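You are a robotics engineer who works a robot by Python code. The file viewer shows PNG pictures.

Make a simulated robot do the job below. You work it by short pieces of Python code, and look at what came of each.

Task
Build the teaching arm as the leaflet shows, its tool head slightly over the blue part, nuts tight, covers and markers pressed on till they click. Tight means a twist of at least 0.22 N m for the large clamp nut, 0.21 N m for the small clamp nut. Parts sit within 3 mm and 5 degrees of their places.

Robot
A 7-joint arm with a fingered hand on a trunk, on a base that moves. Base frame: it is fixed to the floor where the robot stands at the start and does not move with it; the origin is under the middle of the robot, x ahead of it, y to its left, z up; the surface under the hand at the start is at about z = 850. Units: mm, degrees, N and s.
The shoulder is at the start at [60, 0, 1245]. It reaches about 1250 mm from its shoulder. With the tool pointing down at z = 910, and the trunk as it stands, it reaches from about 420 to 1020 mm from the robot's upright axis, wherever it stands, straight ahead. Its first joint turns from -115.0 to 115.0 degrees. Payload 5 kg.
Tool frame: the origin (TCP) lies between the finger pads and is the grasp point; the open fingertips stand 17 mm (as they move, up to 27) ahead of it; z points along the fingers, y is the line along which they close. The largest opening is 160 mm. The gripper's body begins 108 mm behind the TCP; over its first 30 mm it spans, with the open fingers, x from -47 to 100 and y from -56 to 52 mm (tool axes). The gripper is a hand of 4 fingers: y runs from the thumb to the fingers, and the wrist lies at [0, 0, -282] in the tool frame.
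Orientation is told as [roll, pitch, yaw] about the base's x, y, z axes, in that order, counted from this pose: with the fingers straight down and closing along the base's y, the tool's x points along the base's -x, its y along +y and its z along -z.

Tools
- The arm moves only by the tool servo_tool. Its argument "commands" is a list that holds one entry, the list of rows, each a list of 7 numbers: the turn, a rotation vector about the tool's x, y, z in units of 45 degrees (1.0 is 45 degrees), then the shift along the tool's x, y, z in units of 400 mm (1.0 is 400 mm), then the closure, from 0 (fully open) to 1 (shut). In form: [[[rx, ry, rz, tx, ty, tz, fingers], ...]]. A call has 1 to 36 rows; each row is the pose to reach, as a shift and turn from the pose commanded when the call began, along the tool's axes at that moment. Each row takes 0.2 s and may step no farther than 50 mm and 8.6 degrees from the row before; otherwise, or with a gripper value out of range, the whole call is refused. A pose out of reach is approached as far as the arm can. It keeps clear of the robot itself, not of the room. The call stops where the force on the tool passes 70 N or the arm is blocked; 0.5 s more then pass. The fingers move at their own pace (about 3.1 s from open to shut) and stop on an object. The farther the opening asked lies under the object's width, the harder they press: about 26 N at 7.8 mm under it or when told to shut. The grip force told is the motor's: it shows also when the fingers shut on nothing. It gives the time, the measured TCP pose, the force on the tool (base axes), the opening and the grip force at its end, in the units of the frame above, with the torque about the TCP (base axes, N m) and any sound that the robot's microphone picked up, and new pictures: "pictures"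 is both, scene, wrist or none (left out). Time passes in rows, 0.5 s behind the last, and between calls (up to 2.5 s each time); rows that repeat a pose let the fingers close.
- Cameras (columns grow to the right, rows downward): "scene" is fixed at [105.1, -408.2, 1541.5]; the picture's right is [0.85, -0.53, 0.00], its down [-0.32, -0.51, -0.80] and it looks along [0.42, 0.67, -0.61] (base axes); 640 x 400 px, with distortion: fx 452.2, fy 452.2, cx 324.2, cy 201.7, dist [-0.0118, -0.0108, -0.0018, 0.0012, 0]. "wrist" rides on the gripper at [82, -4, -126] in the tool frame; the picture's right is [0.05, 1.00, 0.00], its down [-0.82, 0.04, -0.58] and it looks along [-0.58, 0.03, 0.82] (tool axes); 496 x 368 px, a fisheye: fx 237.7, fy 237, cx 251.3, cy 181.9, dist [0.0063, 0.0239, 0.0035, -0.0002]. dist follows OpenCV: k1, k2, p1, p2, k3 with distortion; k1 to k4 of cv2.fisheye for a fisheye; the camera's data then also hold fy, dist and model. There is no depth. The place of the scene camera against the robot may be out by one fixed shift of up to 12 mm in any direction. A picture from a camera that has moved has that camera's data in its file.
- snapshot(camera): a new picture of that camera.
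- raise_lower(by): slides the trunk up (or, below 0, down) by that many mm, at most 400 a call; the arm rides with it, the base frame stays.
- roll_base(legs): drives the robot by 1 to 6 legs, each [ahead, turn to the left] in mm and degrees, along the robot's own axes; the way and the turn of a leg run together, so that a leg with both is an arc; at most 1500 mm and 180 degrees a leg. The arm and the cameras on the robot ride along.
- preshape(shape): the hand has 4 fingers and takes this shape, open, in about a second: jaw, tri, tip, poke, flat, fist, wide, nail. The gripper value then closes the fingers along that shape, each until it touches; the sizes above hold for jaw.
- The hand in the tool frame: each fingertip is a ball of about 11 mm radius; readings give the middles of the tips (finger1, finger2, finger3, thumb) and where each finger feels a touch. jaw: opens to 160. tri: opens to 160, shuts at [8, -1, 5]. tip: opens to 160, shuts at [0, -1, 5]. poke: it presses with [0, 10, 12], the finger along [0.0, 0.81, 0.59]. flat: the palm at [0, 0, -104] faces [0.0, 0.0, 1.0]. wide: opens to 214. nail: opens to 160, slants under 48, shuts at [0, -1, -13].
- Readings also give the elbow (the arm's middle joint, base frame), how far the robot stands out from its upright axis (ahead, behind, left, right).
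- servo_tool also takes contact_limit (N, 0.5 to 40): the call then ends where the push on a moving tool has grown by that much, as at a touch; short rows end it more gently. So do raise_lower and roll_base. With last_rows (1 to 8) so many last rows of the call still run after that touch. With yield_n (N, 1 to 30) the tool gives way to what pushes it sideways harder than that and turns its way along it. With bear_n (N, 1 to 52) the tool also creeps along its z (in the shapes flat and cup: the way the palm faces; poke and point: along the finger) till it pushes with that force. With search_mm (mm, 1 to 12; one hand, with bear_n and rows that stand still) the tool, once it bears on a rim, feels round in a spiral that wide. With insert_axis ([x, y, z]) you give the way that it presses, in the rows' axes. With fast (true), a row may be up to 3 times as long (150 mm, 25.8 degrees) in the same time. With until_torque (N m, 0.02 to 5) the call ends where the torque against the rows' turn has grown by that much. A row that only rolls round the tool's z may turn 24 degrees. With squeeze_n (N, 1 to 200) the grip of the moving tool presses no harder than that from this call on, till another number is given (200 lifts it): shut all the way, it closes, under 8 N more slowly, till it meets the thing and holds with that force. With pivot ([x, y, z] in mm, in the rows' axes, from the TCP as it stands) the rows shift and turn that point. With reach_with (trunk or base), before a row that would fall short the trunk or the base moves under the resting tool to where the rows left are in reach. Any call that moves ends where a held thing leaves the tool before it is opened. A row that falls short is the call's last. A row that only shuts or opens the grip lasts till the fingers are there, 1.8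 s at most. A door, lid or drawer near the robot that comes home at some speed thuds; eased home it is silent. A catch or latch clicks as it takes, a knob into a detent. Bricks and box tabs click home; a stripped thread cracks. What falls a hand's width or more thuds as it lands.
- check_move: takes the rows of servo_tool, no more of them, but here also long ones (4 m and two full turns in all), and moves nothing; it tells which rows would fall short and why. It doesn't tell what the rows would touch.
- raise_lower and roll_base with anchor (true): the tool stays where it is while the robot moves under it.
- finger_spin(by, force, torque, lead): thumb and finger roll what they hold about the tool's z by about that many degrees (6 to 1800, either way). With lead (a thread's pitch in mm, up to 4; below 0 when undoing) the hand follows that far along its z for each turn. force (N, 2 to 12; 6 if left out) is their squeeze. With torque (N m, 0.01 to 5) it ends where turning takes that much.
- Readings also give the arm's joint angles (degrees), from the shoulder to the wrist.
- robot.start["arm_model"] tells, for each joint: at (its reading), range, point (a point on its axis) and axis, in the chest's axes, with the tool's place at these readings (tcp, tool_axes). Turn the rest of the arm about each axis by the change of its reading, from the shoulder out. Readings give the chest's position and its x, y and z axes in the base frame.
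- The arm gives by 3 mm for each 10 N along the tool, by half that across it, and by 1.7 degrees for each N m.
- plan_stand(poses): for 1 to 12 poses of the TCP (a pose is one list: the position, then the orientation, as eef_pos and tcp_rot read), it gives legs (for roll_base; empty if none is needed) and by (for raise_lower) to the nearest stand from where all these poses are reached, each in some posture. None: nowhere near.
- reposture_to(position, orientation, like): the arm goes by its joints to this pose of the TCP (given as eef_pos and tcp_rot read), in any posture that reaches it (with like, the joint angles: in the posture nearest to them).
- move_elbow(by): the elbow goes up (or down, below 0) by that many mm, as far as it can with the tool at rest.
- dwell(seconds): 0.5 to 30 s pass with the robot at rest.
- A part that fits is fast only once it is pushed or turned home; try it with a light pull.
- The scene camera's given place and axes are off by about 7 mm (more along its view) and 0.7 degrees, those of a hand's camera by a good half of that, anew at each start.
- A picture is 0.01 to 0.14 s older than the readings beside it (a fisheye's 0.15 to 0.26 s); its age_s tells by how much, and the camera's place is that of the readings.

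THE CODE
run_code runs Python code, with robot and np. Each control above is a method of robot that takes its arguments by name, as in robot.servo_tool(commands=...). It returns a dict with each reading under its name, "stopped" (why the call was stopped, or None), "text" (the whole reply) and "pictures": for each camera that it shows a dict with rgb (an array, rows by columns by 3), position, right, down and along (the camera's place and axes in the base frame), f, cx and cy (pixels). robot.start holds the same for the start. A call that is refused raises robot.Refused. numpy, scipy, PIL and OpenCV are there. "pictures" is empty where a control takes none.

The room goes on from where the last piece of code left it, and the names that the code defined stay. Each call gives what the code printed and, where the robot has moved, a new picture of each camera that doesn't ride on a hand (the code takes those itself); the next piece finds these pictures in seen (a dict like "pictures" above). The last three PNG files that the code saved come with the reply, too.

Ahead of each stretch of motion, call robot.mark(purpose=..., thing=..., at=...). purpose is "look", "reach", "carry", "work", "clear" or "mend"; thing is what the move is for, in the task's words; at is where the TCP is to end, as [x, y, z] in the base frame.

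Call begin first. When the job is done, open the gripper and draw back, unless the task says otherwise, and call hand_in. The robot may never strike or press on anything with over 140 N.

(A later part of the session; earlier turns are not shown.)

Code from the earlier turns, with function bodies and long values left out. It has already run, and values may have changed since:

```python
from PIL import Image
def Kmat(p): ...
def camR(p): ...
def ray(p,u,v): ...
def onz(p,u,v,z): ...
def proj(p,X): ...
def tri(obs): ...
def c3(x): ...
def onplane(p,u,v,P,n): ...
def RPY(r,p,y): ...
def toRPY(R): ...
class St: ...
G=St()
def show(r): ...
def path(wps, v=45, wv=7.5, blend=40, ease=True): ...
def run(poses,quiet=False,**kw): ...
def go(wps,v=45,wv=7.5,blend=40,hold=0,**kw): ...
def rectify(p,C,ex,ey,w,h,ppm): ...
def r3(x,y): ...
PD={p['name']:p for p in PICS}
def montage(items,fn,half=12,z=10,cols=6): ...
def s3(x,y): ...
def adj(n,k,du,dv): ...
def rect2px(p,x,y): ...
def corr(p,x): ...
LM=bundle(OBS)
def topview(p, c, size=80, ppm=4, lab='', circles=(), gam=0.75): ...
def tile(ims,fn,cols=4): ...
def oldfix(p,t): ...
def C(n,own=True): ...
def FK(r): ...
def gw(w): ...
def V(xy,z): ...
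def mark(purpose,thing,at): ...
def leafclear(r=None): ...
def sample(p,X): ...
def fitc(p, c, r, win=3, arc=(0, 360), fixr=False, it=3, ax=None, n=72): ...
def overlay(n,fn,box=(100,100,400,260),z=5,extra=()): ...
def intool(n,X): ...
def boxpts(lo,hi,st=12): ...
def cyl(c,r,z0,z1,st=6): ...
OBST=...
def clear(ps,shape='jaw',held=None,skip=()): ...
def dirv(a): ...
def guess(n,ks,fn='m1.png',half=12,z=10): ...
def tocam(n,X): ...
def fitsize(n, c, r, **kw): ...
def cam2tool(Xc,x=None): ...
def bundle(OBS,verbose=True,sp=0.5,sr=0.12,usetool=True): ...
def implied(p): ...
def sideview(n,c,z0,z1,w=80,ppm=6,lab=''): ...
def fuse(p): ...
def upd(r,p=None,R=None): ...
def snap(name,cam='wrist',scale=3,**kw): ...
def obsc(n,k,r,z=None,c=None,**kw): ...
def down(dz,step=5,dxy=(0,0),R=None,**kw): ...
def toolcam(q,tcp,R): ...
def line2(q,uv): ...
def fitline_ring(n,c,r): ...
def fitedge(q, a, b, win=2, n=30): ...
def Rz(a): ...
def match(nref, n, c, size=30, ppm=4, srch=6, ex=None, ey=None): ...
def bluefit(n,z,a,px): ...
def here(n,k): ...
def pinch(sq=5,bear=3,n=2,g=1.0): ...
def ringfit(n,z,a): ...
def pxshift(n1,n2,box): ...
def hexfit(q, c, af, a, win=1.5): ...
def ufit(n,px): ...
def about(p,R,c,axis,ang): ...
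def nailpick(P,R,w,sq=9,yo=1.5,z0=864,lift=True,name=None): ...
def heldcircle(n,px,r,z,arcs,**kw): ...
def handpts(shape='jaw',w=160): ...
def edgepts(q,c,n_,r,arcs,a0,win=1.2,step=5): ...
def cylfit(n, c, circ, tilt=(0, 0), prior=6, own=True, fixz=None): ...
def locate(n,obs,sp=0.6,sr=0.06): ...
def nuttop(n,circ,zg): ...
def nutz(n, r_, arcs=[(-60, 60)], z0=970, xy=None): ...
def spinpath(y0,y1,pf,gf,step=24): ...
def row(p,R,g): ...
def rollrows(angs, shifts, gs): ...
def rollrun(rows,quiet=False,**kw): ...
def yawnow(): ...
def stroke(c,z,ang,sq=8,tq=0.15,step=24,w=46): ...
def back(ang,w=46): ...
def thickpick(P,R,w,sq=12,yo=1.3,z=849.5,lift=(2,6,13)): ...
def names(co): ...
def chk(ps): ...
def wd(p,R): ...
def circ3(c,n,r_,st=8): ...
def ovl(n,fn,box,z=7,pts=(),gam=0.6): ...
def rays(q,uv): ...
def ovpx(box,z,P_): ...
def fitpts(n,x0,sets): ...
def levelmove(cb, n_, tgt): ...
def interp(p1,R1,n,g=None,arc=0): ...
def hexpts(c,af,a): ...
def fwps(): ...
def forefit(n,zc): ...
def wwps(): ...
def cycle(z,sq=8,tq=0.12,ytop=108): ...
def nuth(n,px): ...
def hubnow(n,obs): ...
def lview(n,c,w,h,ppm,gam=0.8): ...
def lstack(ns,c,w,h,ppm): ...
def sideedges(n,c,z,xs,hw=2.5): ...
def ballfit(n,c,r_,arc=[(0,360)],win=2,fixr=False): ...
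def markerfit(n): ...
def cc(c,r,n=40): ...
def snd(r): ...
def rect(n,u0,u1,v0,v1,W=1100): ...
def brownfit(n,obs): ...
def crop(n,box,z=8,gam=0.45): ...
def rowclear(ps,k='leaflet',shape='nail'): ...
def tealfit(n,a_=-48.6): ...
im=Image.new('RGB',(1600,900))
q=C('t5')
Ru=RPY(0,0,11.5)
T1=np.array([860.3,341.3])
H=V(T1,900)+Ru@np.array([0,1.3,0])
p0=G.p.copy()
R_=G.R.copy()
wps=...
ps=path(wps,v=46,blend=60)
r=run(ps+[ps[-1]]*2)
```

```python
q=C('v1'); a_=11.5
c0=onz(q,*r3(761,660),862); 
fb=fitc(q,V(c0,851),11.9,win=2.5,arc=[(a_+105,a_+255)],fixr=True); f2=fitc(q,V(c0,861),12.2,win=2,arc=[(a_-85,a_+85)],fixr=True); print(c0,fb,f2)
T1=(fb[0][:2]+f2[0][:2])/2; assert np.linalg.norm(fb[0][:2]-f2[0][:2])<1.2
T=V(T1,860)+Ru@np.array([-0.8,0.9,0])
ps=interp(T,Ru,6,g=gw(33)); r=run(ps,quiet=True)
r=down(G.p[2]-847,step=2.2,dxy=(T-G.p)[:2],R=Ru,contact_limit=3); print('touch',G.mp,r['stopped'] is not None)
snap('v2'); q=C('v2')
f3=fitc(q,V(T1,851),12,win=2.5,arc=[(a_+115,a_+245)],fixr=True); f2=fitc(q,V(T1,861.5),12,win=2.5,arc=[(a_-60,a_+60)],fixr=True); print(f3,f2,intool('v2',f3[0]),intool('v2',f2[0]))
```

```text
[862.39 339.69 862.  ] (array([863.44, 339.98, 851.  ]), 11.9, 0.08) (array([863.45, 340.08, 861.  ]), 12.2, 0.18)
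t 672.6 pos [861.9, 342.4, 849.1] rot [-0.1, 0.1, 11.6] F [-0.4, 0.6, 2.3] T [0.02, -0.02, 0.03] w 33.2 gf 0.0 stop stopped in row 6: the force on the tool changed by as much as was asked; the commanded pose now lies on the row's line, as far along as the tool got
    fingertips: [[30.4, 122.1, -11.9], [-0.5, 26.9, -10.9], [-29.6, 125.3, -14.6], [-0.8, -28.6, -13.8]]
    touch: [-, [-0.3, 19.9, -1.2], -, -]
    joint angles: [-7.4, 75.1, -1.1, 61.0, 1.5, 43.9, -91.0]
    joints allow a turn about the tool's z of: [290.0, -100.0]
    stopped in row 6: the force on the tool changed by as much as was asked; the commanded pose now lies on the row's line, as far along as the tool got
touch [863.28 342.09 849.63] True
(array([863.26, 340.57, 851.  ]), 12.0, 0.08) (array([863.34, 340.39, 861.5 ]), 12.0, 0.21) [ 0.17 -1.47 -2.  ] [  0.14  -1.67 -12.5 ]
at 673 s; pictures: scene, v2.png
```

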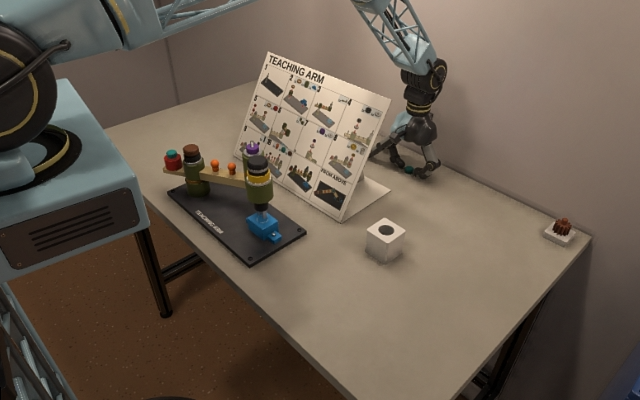

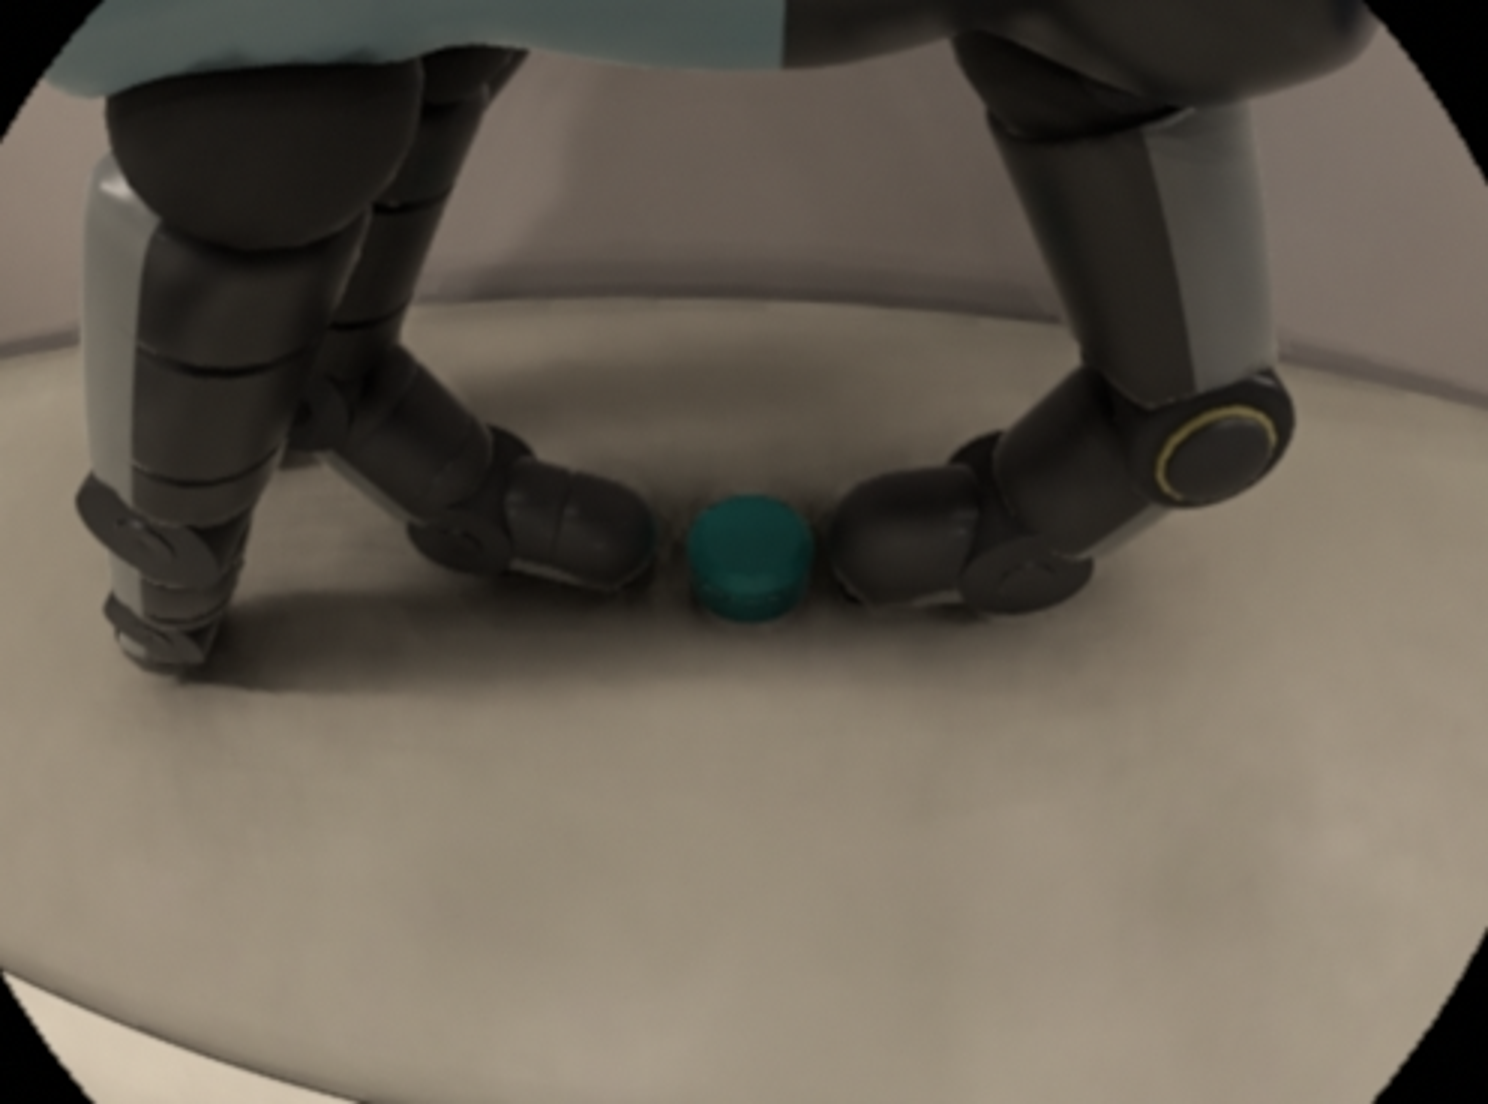

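```python
T=G.p+G.R@np.array([0.5,-0.4,-0.2]); R_=G.R.copy()
r=run([(T,R_,G.g)]+[(T,R_,1.0)]*5,squeeze_n=10,bear_n=3.5)
snap('v3'); q=C('v3'); DZT=q['position'][2]-851
f3=fitc(q,V(T1,851),12,win=2.5,arc=[(a_+115,a_+245)],fixr=True); print(f3,intool('v3',f3[0]),DZT,toRPY(PD['v3']['R']))
```

```text
t 675.1 pos [864.1, 344.9, 853.3] rot [1.4, -0.1, 11.7] F [-1.1, 3.7, 6.8] T [0.74, 0.16, 0.03] w 17.8 gf 10.3 stop None
    mean force: [-1.31, 3.34, 6.11]
    fingertips: [[30.0, 111.2, -2.7], [0.0, 17.6, -12.1], [-30.4, 109.8, -4.2], [-0.2, -23.2, -14.2]]
    touch: [[29.7, 110.3, 4.9], [0.2, 10.7, -12.2], [-29.6, 109.8, 4.2], [-0.7, -13.1, -12.2]]
    joint angles: [-6.5, 74.9, 0.0, 61.0, 2.0, 44.2, -92.0]
    joints allow a turn about the tool's z of: [290.0, -100.0]
(array([861.33, 341.04, 851.  ]), 12.0, 0.8) [ 3.11 -3.14  1.93] 124.47236596666892 [ 1.42  0.04 11.71]
at 675 s; pictures: scene, v3.png
```

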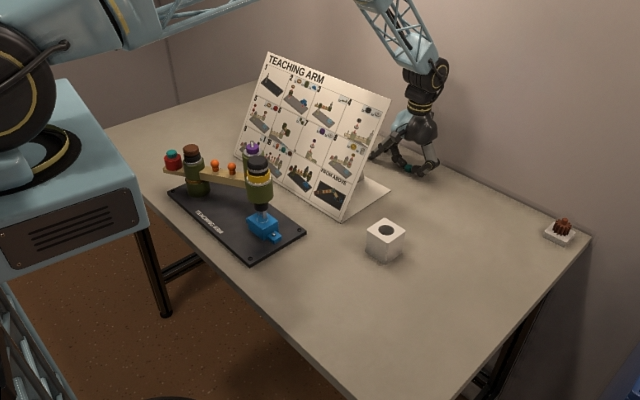

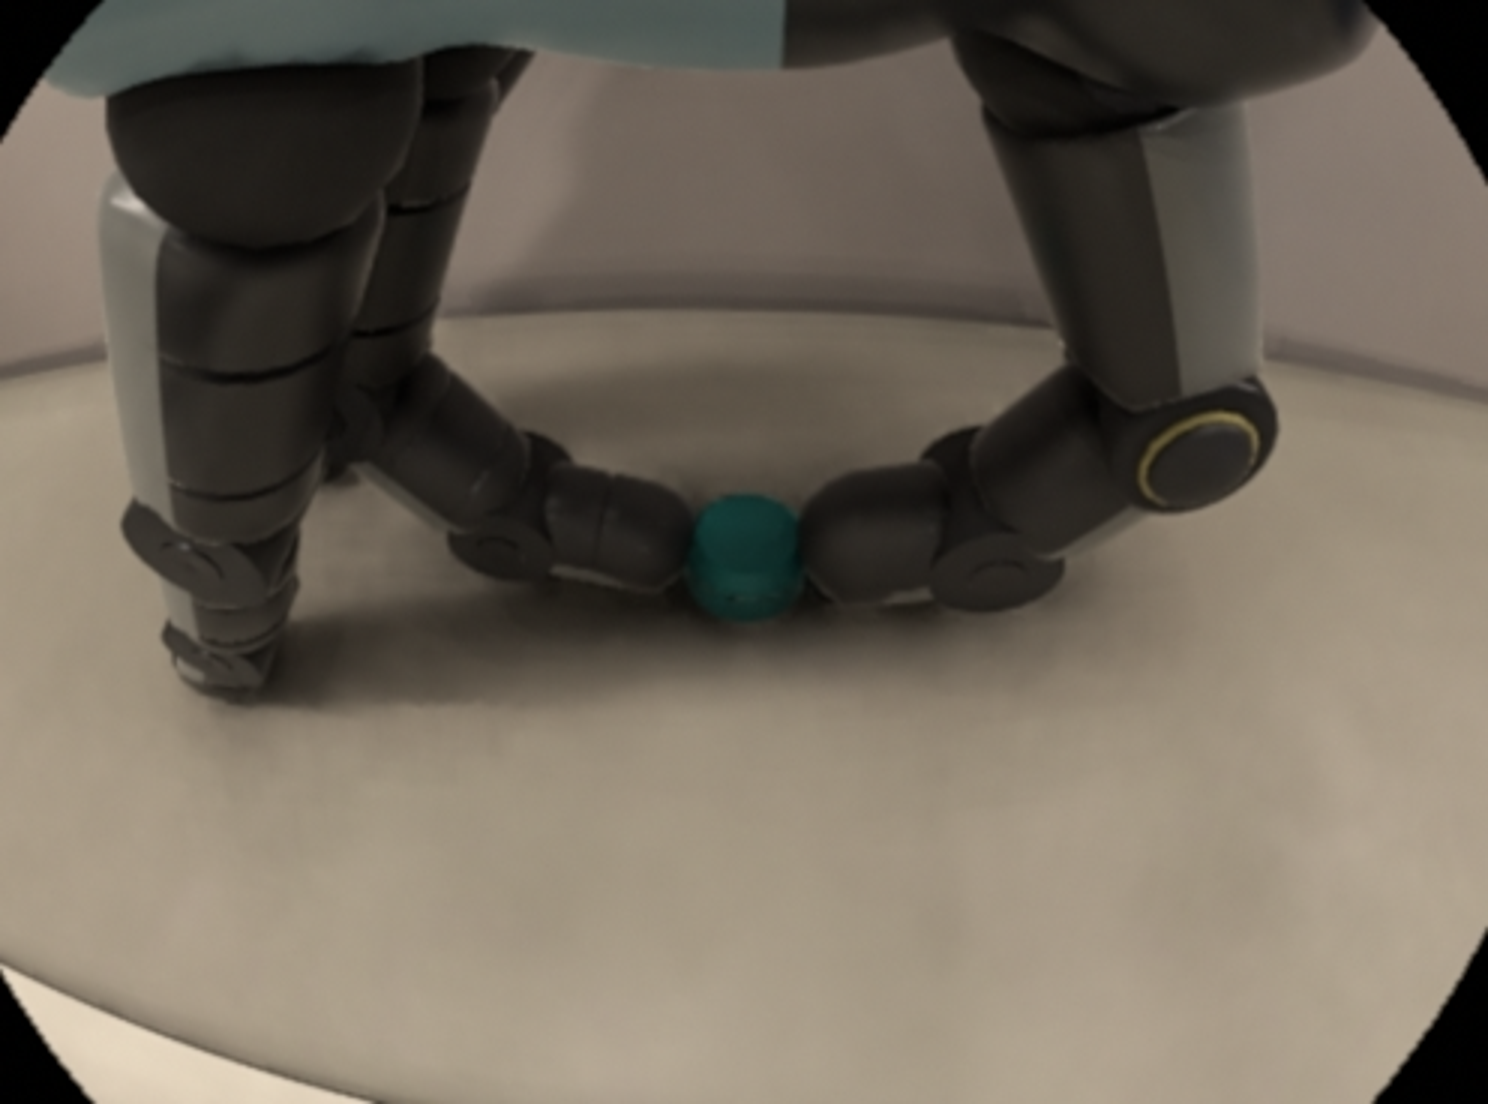

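```python
DZT=121.7
mark('carry','second teal cover',V(LM['estud'],1024))
p0=G.p.copy(); R_=G.R.copy()
r=run([(p0+[0,0,z],R_,1.0) for z in (0.8,2,3.5,5.5,8,12,17,23,28,28,28)])
snap('v4')
im=Image.new('RGB',(1600,700)); im.paste(crop('v3',(206,150,286,220),10),(0,0)); im.paste(crop('v4',(206,150,286,220),10),(800,0)); im.save('b.png')
for n in ('v3','v4'):
    fb,ft=tealfit(n,11.5); print(intool(n,fb[0]),fb[2],intool(n,ft[0]),ft[2])
```

```text
t 677.4 pos [862.8, 340.9, 877.1] rot [-0.1, 0.0, 11.6] F [-0.1, 0.2, -0.2] T [0.0, -0.02, -0.01] w 17.8 gf 10.0 stop None
    mean force: [-0.24, 0.0, 0.36]
    fingertips: [[29.7, 103.9, 1.7], [0.0, 17.6, -12.1], [-29.5, 94.4, 3.7], [-0.2, -23.2, -14.2]]
    touch: [-, [-0.3, 10.1, -12.3], -, [-0.2, -13.3, -12.1]]
    joint angles: [-7.3, 72.4, -0.9, 63.0, 1.2, 44.5, -90.9]
    joints allow a turn about the tool's z of: [290.0, -100.0]
[-0.78 -0.81 -0.79] 0.09 [ -1.19  -0.66 -13.79] 0.23
[-0.8  -0.71 -0.7 ] 0.11 [ -1.17  -1.27 -13.7 ] 0.15
at 677 s; pictures: scene, v4.png, b.png
```

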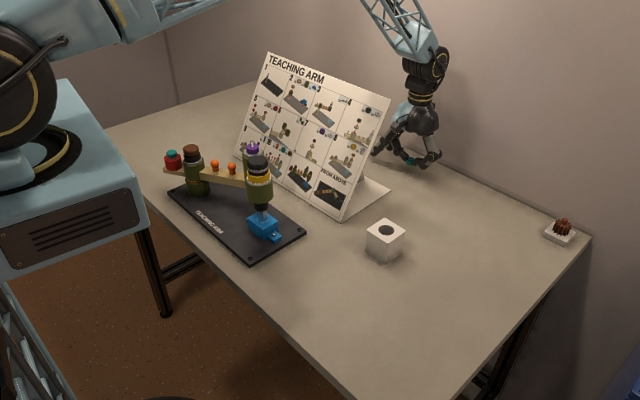

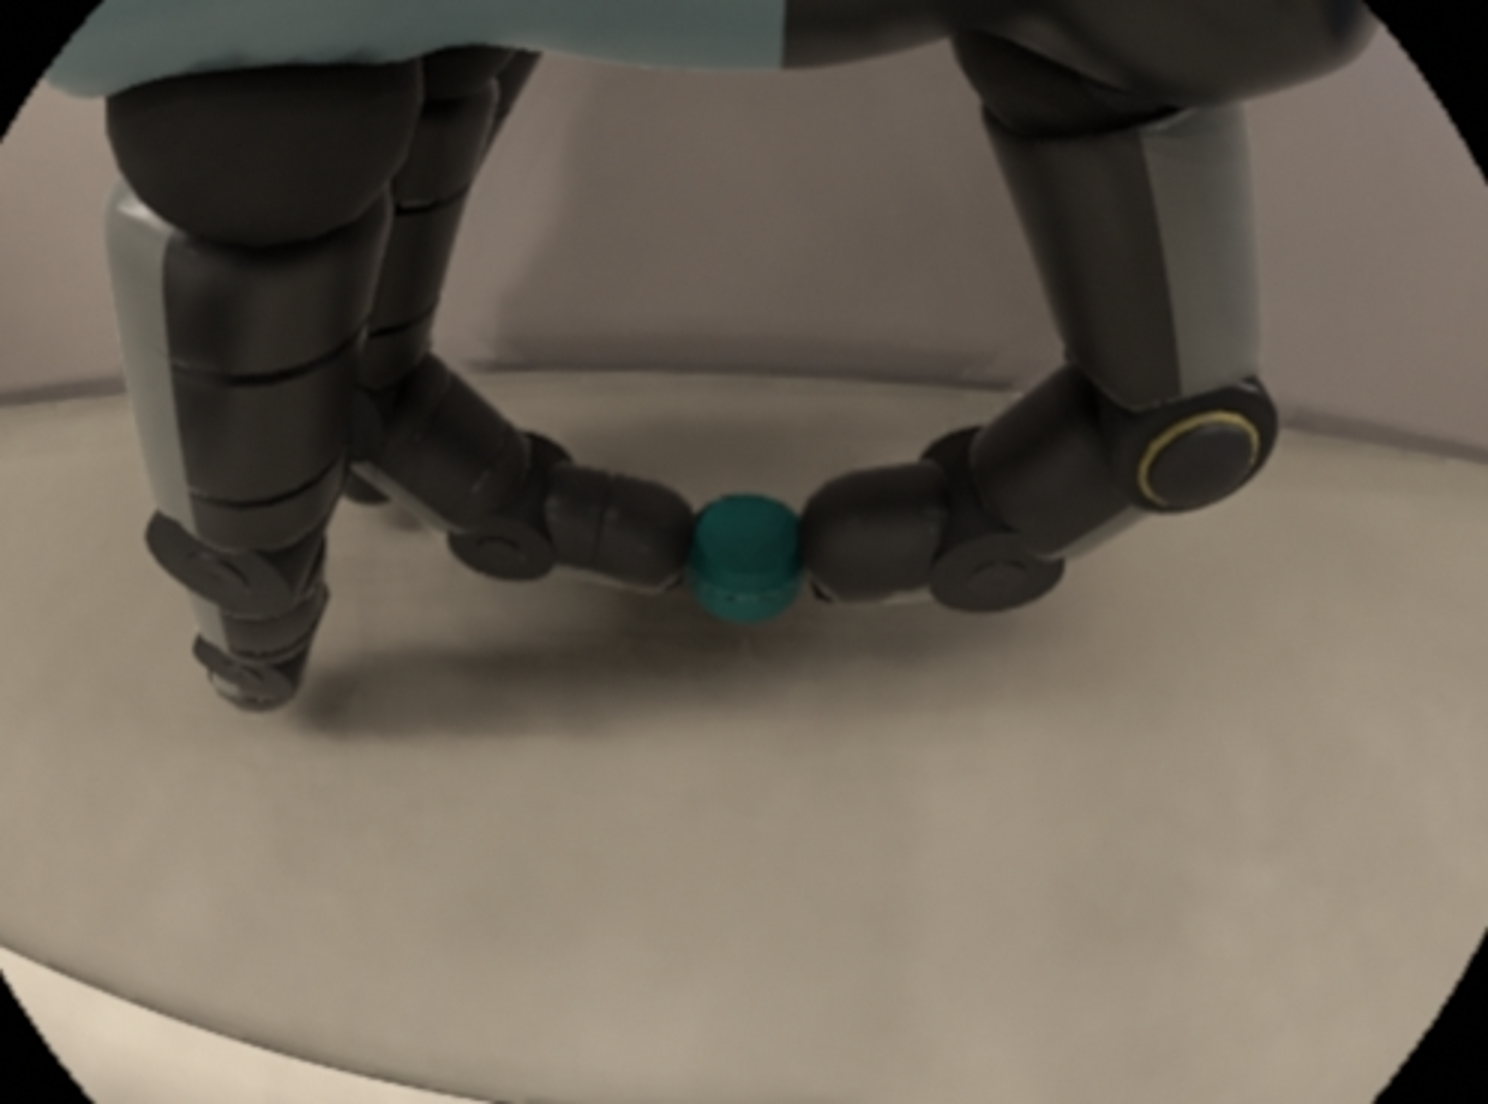

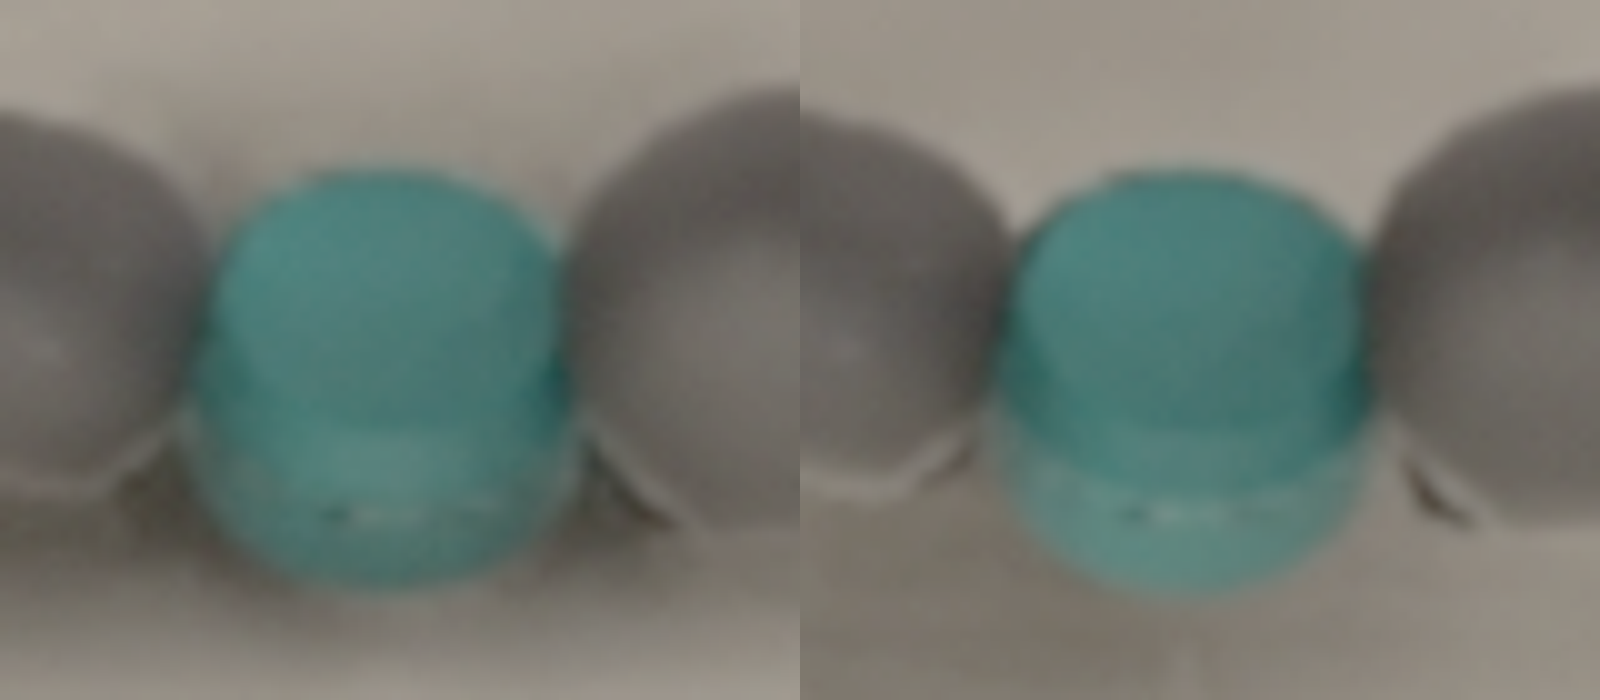

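```python
OBST['head']=np.concatenate([cc((409.4,309.9,z),22,24) for z in np.arange(1000,1055,6)])
Rv=RPY(0.3,0,48); ES=np.array([442.2,409.4]); H=V(ES,1043)-Rv@np.array([-0.8,-0.7,-0.7]); print(H)
wps=[(V((858,343),1155),RPY(0.3,0,11.5),1.0),(V((735,370),1222),RPY(0.3,0,18),1.0),(V((560,400),1195),RPY(0.3,0,38),1.0),(V(H,1120),Rv,1.0),(H,Rv,1.0)]
ps=path(wps,v=42,blend=55); ps2=[(p,R,gw(20)) for p,R,g in ps]; print(len(ps),clear(ps2,'nail')); print(rowclear(ps2)); print(rowclear(ps2,'wall')); print([round(wd(p,R)) for p,R,g in ps]); chk(ps)
print(clear([(V(H,1022),Rv,gw(34))],'nail'))
# purple nut geometry from earlier pictures
for n in ('o4','m5','q5'):
    q=C(n); a_=-48.6
    for z in (1020,1022,1024):
        print(n,z,fitc(q,V(LM['estud'],z),15.5,win=2.5,arc=[(a_-90,a_-20),(a_+20,a_+90)]))
```

```text
[ 441.14  409.28 1042.3 ]
21 {'leaflet': 55, 'post': 61, 'wall': 21, 'link': 108, 'epost': 9, 'reds': 108, 'fore': 58, 'foot': 81, 'head': 58}
[85, 64, 55, 55, 69, 99, 107, 94, 84, 89, 95, 92, 88, 96, 110, 124, 139, 148, 142, 126, 120]
[21, 22, 22, 22, 23, 24, 32, 55, 87, 120, 156, 194, 231, 270, 307, 342, 374, 402, 417, 417, 417]
[860, 852, 847, 843, 841, 841, 836, 816, 787, 758, 724, 689, 653, 618, 583, 549, 516, 486, 470, 469, 470]
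every row is in reach
fingertips at the last pose, as now bent (base frame): [[343.0, 457.0, 1041.0], [427.0, 421.0, 1053.0], [390.0, 495.0, 1038.0], [458.0, 394.0, 1055.0]]
{'leaflet': 110, 'post': 41, 'link': 88, 'epost': 4, 'reds': 92, 'fore': 38, 'head': 57}
o4 1020 (array([ 445.41,  405.87, 1020.  ]), 14.61, 0.22)
o4 1022 (array([ 442.23,  409.32, 1022.  ]), 14.17, 0.24)
o4 1024 (array([ 438.57,  413.8 , 1024.  ]), 14.19, 0.19)
m5 1020 (array([ 444.25,  407.05, 1020.  ]), 13.8, 0.11)
m5 1022 (array([ 441.69,  409.76, 1022.  ]), 13.47, 0.11)
m5 1024 (array([ 439.14,  412.32, 1024.  ]), 13.14, 0.16)
q5 1020 (array([ 445.3 ,  406.57, 1020.  ]), 14.11, 0.17)
q5 1022 (array([ 441.81,  410.39, 1022.  ]), 13.85, 0.19)
q5 1024 (array([ 440.04,  411.48, 1024.  ]), 12.22, 0.21)
at 677 s; pictures: scene
```

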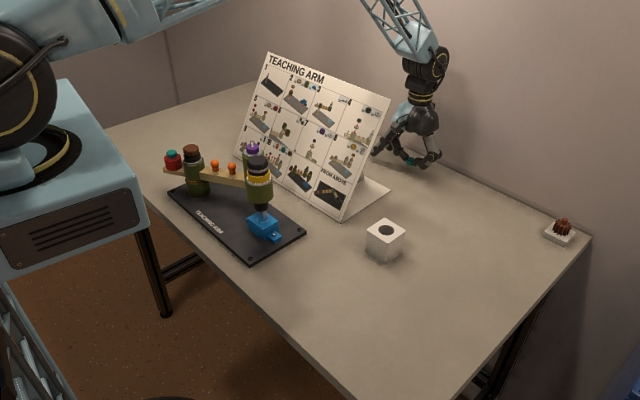

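```python
H=V(H,1045)
wps[-1]=(H,Rv,1.0); wps[0]=(V((854,343),1155),RPY(0.3,0,11.5),1.0)
ps=path(wps,v=42,blend=55)
r=run(ps+[ps[-1]]*3)
snap('v5')
```

```text
t 682.5 pos [440.7, 409.4, 1043.7] rot [0.1, -0.2, 47.7] F [0.3, -0.2, 0.6] T [-0.01, -0.02, -0.01] w 17.5 gf 10.6 stop None
    mean force: [0.04, 0.51, -0.13]
    fingertips: [[29.7, 103.9, 1.7], [0.0, 17.6, -12.1], [-29.7, 93.7, 5.0], [-0.2, -23.2, -14.2]]
    touch: [-, [0.5, 10.0, -12.3], -, [-0.1, -13.2, -12.1]]
    joint angles: [-20.7, 30.8, 5.4, 132.4, -8.8, 17.1, -99.4]
    joints allow a turn about the tool's z of: [350.0, -130.0]
at 683 s; pictures: scene, v5.png
```

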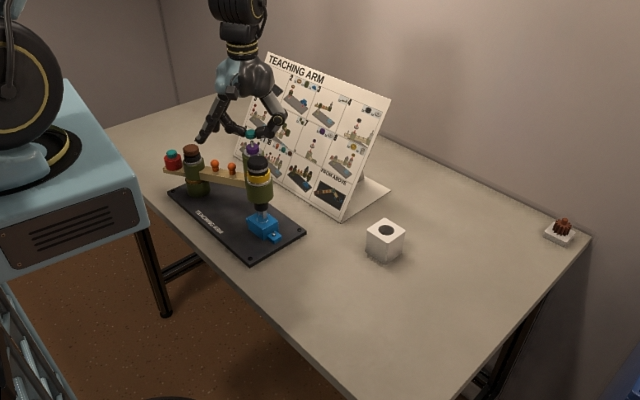

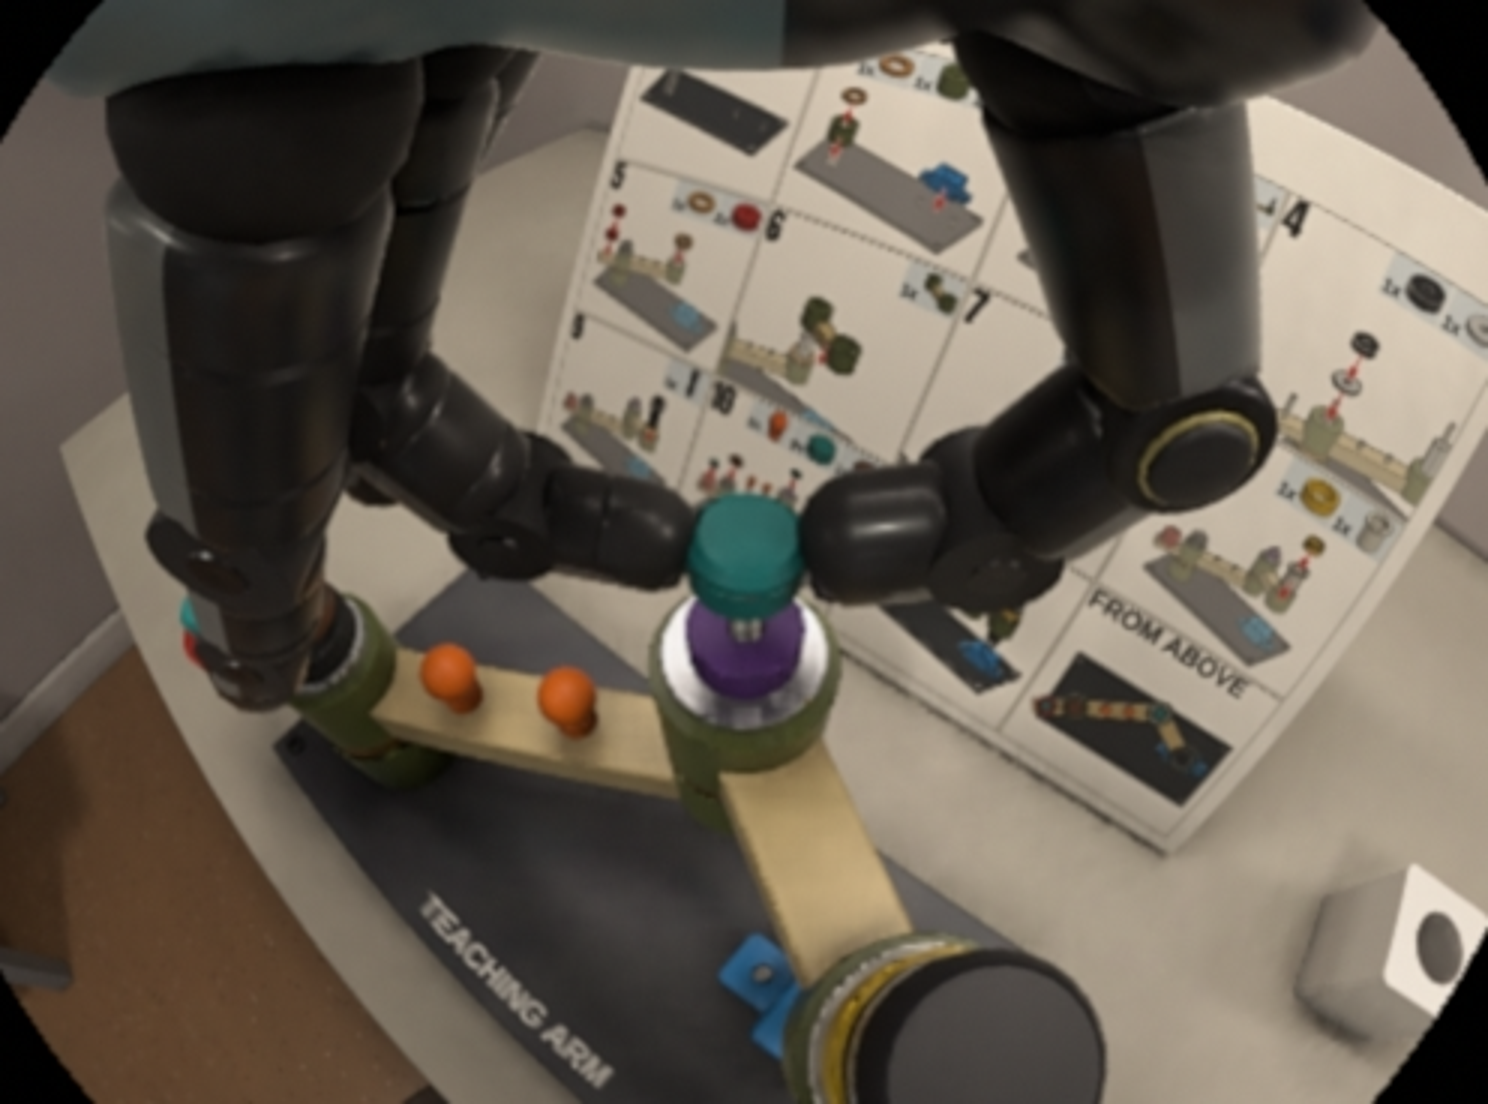

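```python
q=hubnow('v5',{'sc1':(296,744),'pin1':(762,973)}); a_=47.7
def elb(n):
    q=C(n); fb,ft=tealfit(n,a_)
    fn=fitc(q,V(ES,1022.1),13.9,win=2.5,arc=[(a_+75,a_+115),(a_+245,a_+285)],fixr=True)
    fn2=fitc(q,V(ES,1022.1),13.9,win=2,arc=[(a_+120,a_+240)],fixr=True)
    fs=fitc(q,V(ES,1022.1),4,win=1.5,arc=[(a_+100,a_+260)],fixr=True)
    fw=fitc(q,V(ES,1011),21,win=2.5,arc=[(a_+70,a_+290)])
    print('cover',fb,ft,intool(n,fb[0]));print('nut',fn,fn2,'stud',fs,'washer',fw)
    ovl(n,'a.png',(205,110,290,215),z=9,pts=[cc(fb[0],12),cc(fn2[0],13.9),cc(fs[0],4),cc(fw[0],fw[1])],gam=0.5)
    return fb[0],fn[0],fn2[0],fs[0]
o=elb('v5')
```

```text
DP [ 0.26 -0.05 -0.58  0.01  0.03  0.  ] {'sc1': np.float64(0.5), 'pin1': np.float64(0.2)}
cover (array([ 441.48,  409.89, 1045.04]), 12.0, 0.09) (array([ 442.05,  409.64, 1058.04]), 9.8, 0.25) [-0.72 -0.43 -1.2 ]
nut (array([ 441.06,  409.03, 1022.1 ]), 13.9, 0.1) (array([ 441.84,  409.53, 1022.1 ]), 13.9, 0.27) stud (array([ 441.55,  409.36, 1022.1 ]), 4.0, 0.21) washer (array([ 441.19,  409.1 , 1011.  ]), 20.46, 0.1)
at 683 s; pictures: a.png
```

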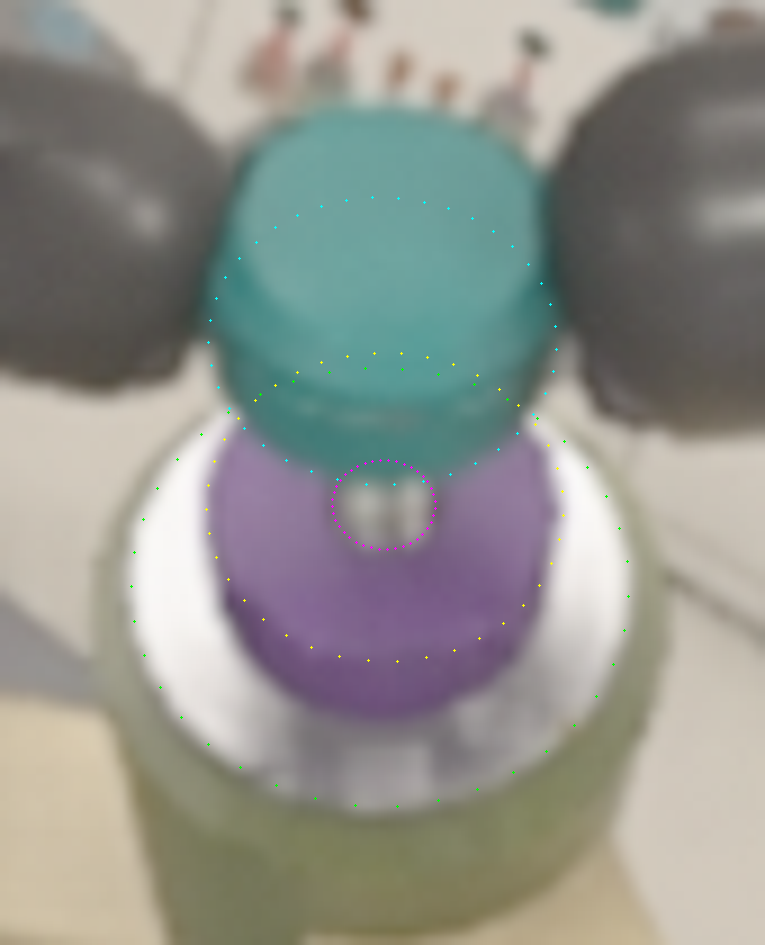

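```python
d=np.array([0.1,-0.5]); R_=G.R.copy()
mark('work','second teal cover onto the elbow stud',V(G.p[:2]+d,1023))
r=down(16,step=1.8,dxy=d,contact_limit=2.5)
snap('v6'); o=elb('v6')
```

```text
t 684.9 pos [440.9, 409.7, 1031.8] rot [0.1, -0.2, 47.7] F [0.0, -0.3, 1.6] T [-0.01, -0.02, 0.05] w 18.2 gf 9.9 stop stopped in row 9: the force on the tool changed by as much as was asked; the commanded pose now lies on the row's line, as far along as the tool got
    fingertips: [[29.7, 103.9, 1.7], [0.0, 17.6, -12.1], [-29.7, 93.7, 5.0], [-0.2, -23.2, -14.2]]
    touch: [-, [0.2, 10.5, -11.7], -, [0.4, -12.7, -12.0]]
    joint angles: [-21.1, 32.3, 5.0, 132.3, -9.3, 15.7, -98.9]
    joints allow a turn about the tool's z of: [350.0, -130.0]
    stopped in row 9: the force on the tool changed by as much as was asked; the commanded pose now lies on the row's line, as far along as the tool got
cover (array([ 442.04,  410.27, 1032.86]), 12.0, 0.08) (array([ 442.58,  411.19, 1045.86]), 9.8, 0.42) [-1.32 -0.8  -0.77]
nut (array([ 441.8,  409.1, 1022.1]), 13.9, 0.25) (array([ 441.46,  411.1 , 1022.1 ]), 13.9, 0.4) stud (array([ 440.89,  408.57, 1022.1 ]), 4.0, 0.38) washer (array([ 441.57,  408.86, 1011.  ]), 20.33, 0.13)
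at 685 s; pictures: scene, v6.png, a.png
```

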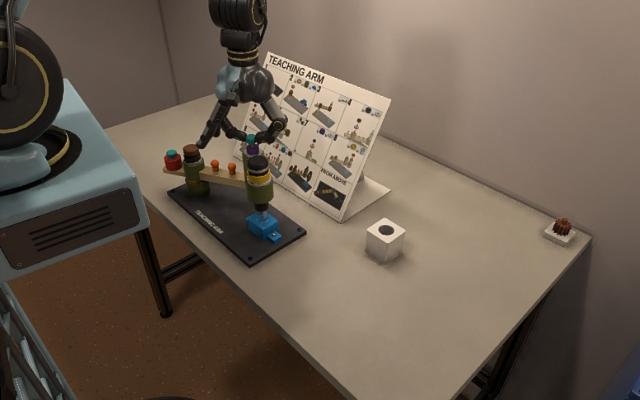

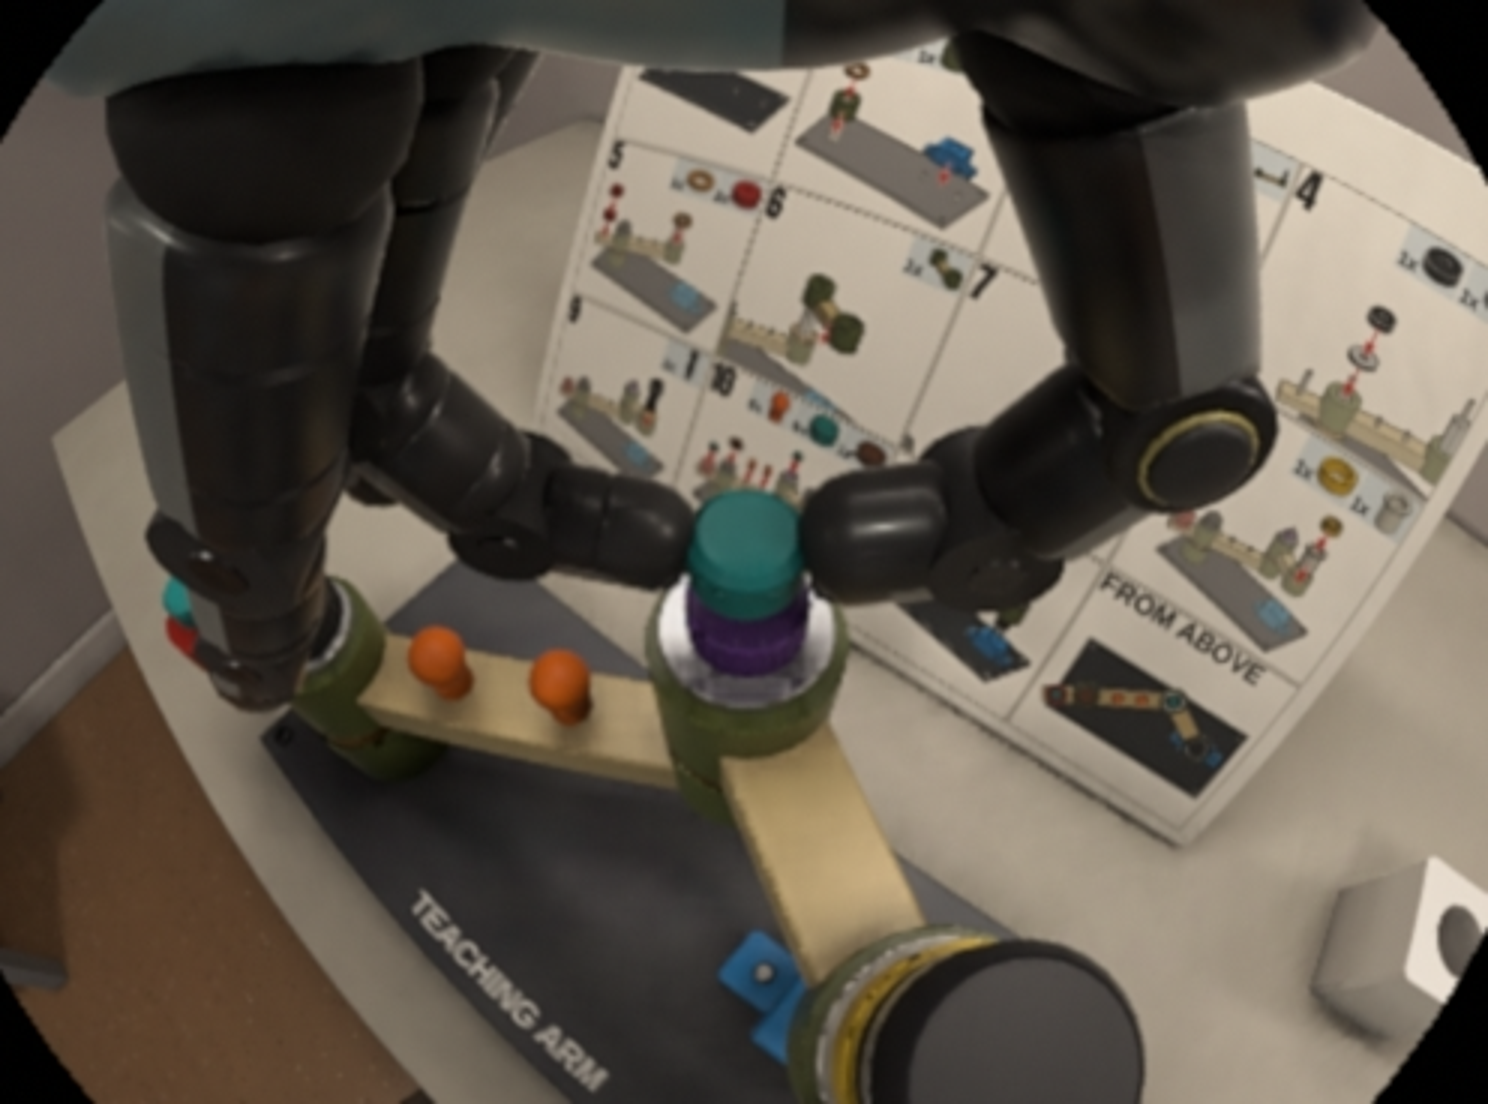

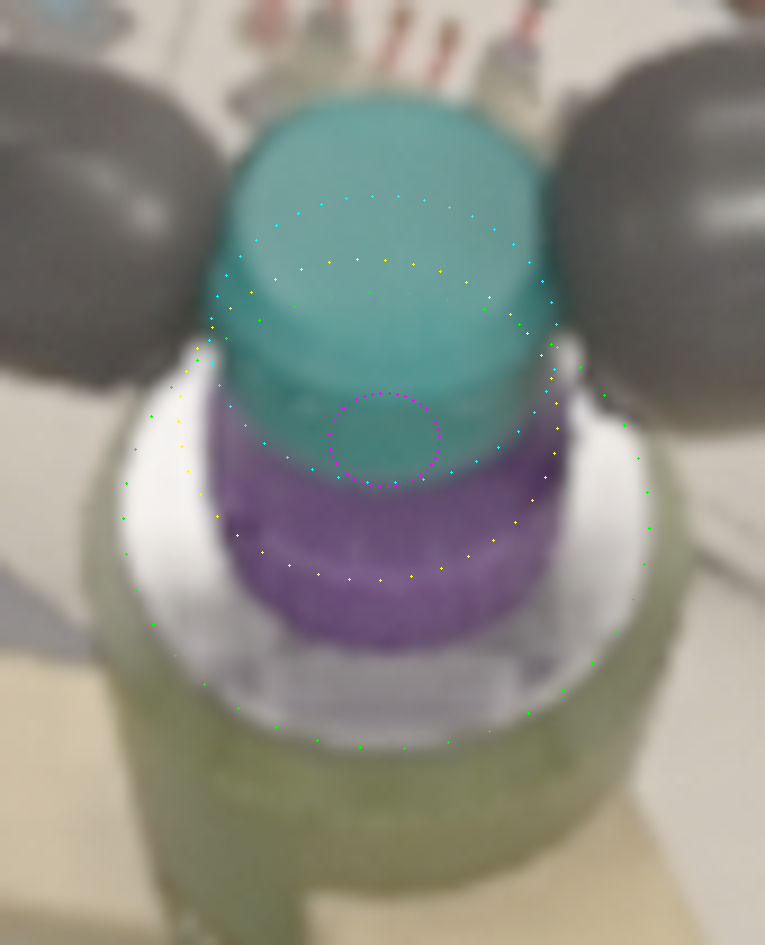

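```python
p0=G.p.copy(); d=np.array([-0.15,-1.1,0]); R_=G.R.copy()
r=run([(p0+d*0.4+[0,0,1.2],R_,1.0),(p0+d+[0,0,1.2],R_,1.0)]+[(p0+d-[0,0,z],R_,1.0) for z in (-0.5,0.5,1.5,2.5,3.5,4.5)],contact_limit=3)
snap('v7'); o=elb('v7')
```

```text
t 686.8 pos [439.2, 408.0, 1031.5] rot [0.1, -0.2, 47.7] F [0.4, 0.0, 1.0] T [0.01, -0.05, -0.01] w 18.3 gf 10.2 stop stopped in row 7: the force on the tool changed by as much as was asked; the commanded pose now lies on the row's line, as far along as the tool got
    fingertips: [[29.7, 103.9, 1.7], [0.5, 18.1, -12.9], [-29.7, 93.7, 5.0], [-0.2, -23.2, -14.2]]
    touch: [-, [0.0, 10.0, -11.7], -, [0.7, -13.0, -12.4]]
    joint angles: [-20.9, 32.3, 5.0, 132.3, -9.4, 15.6, -98.9]
    joints allow a turn about the tool's z of: [350.0, -130.0]
    stopped in row 7: the force on the tool changed by as much as was asked; the commanded pose now lies on the row's line, as far along as the tool got
cover (array([ 442.45,  408.48, 1032.48]), 12.0, 0.11) (array([ 443.25,  409.65, 1045.48]), 9.8, 0.29) [-1.46 -1.03 -0.61]
nut (array([ 441.86,  408.92, 1022.1 ]), 13.9, 0.09) (array([ 442.27,  410.71, 1022.1 ]), 13.9, 0.47) stud (array([ 440.49,  407.41, 1022.1 ]), 4.0, 0.39) washer (array([ 441.51,  408.41, 1011.  ]), 20.32, 0.17)
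at 687 s; pictures: scene, v7.png, a.png
```

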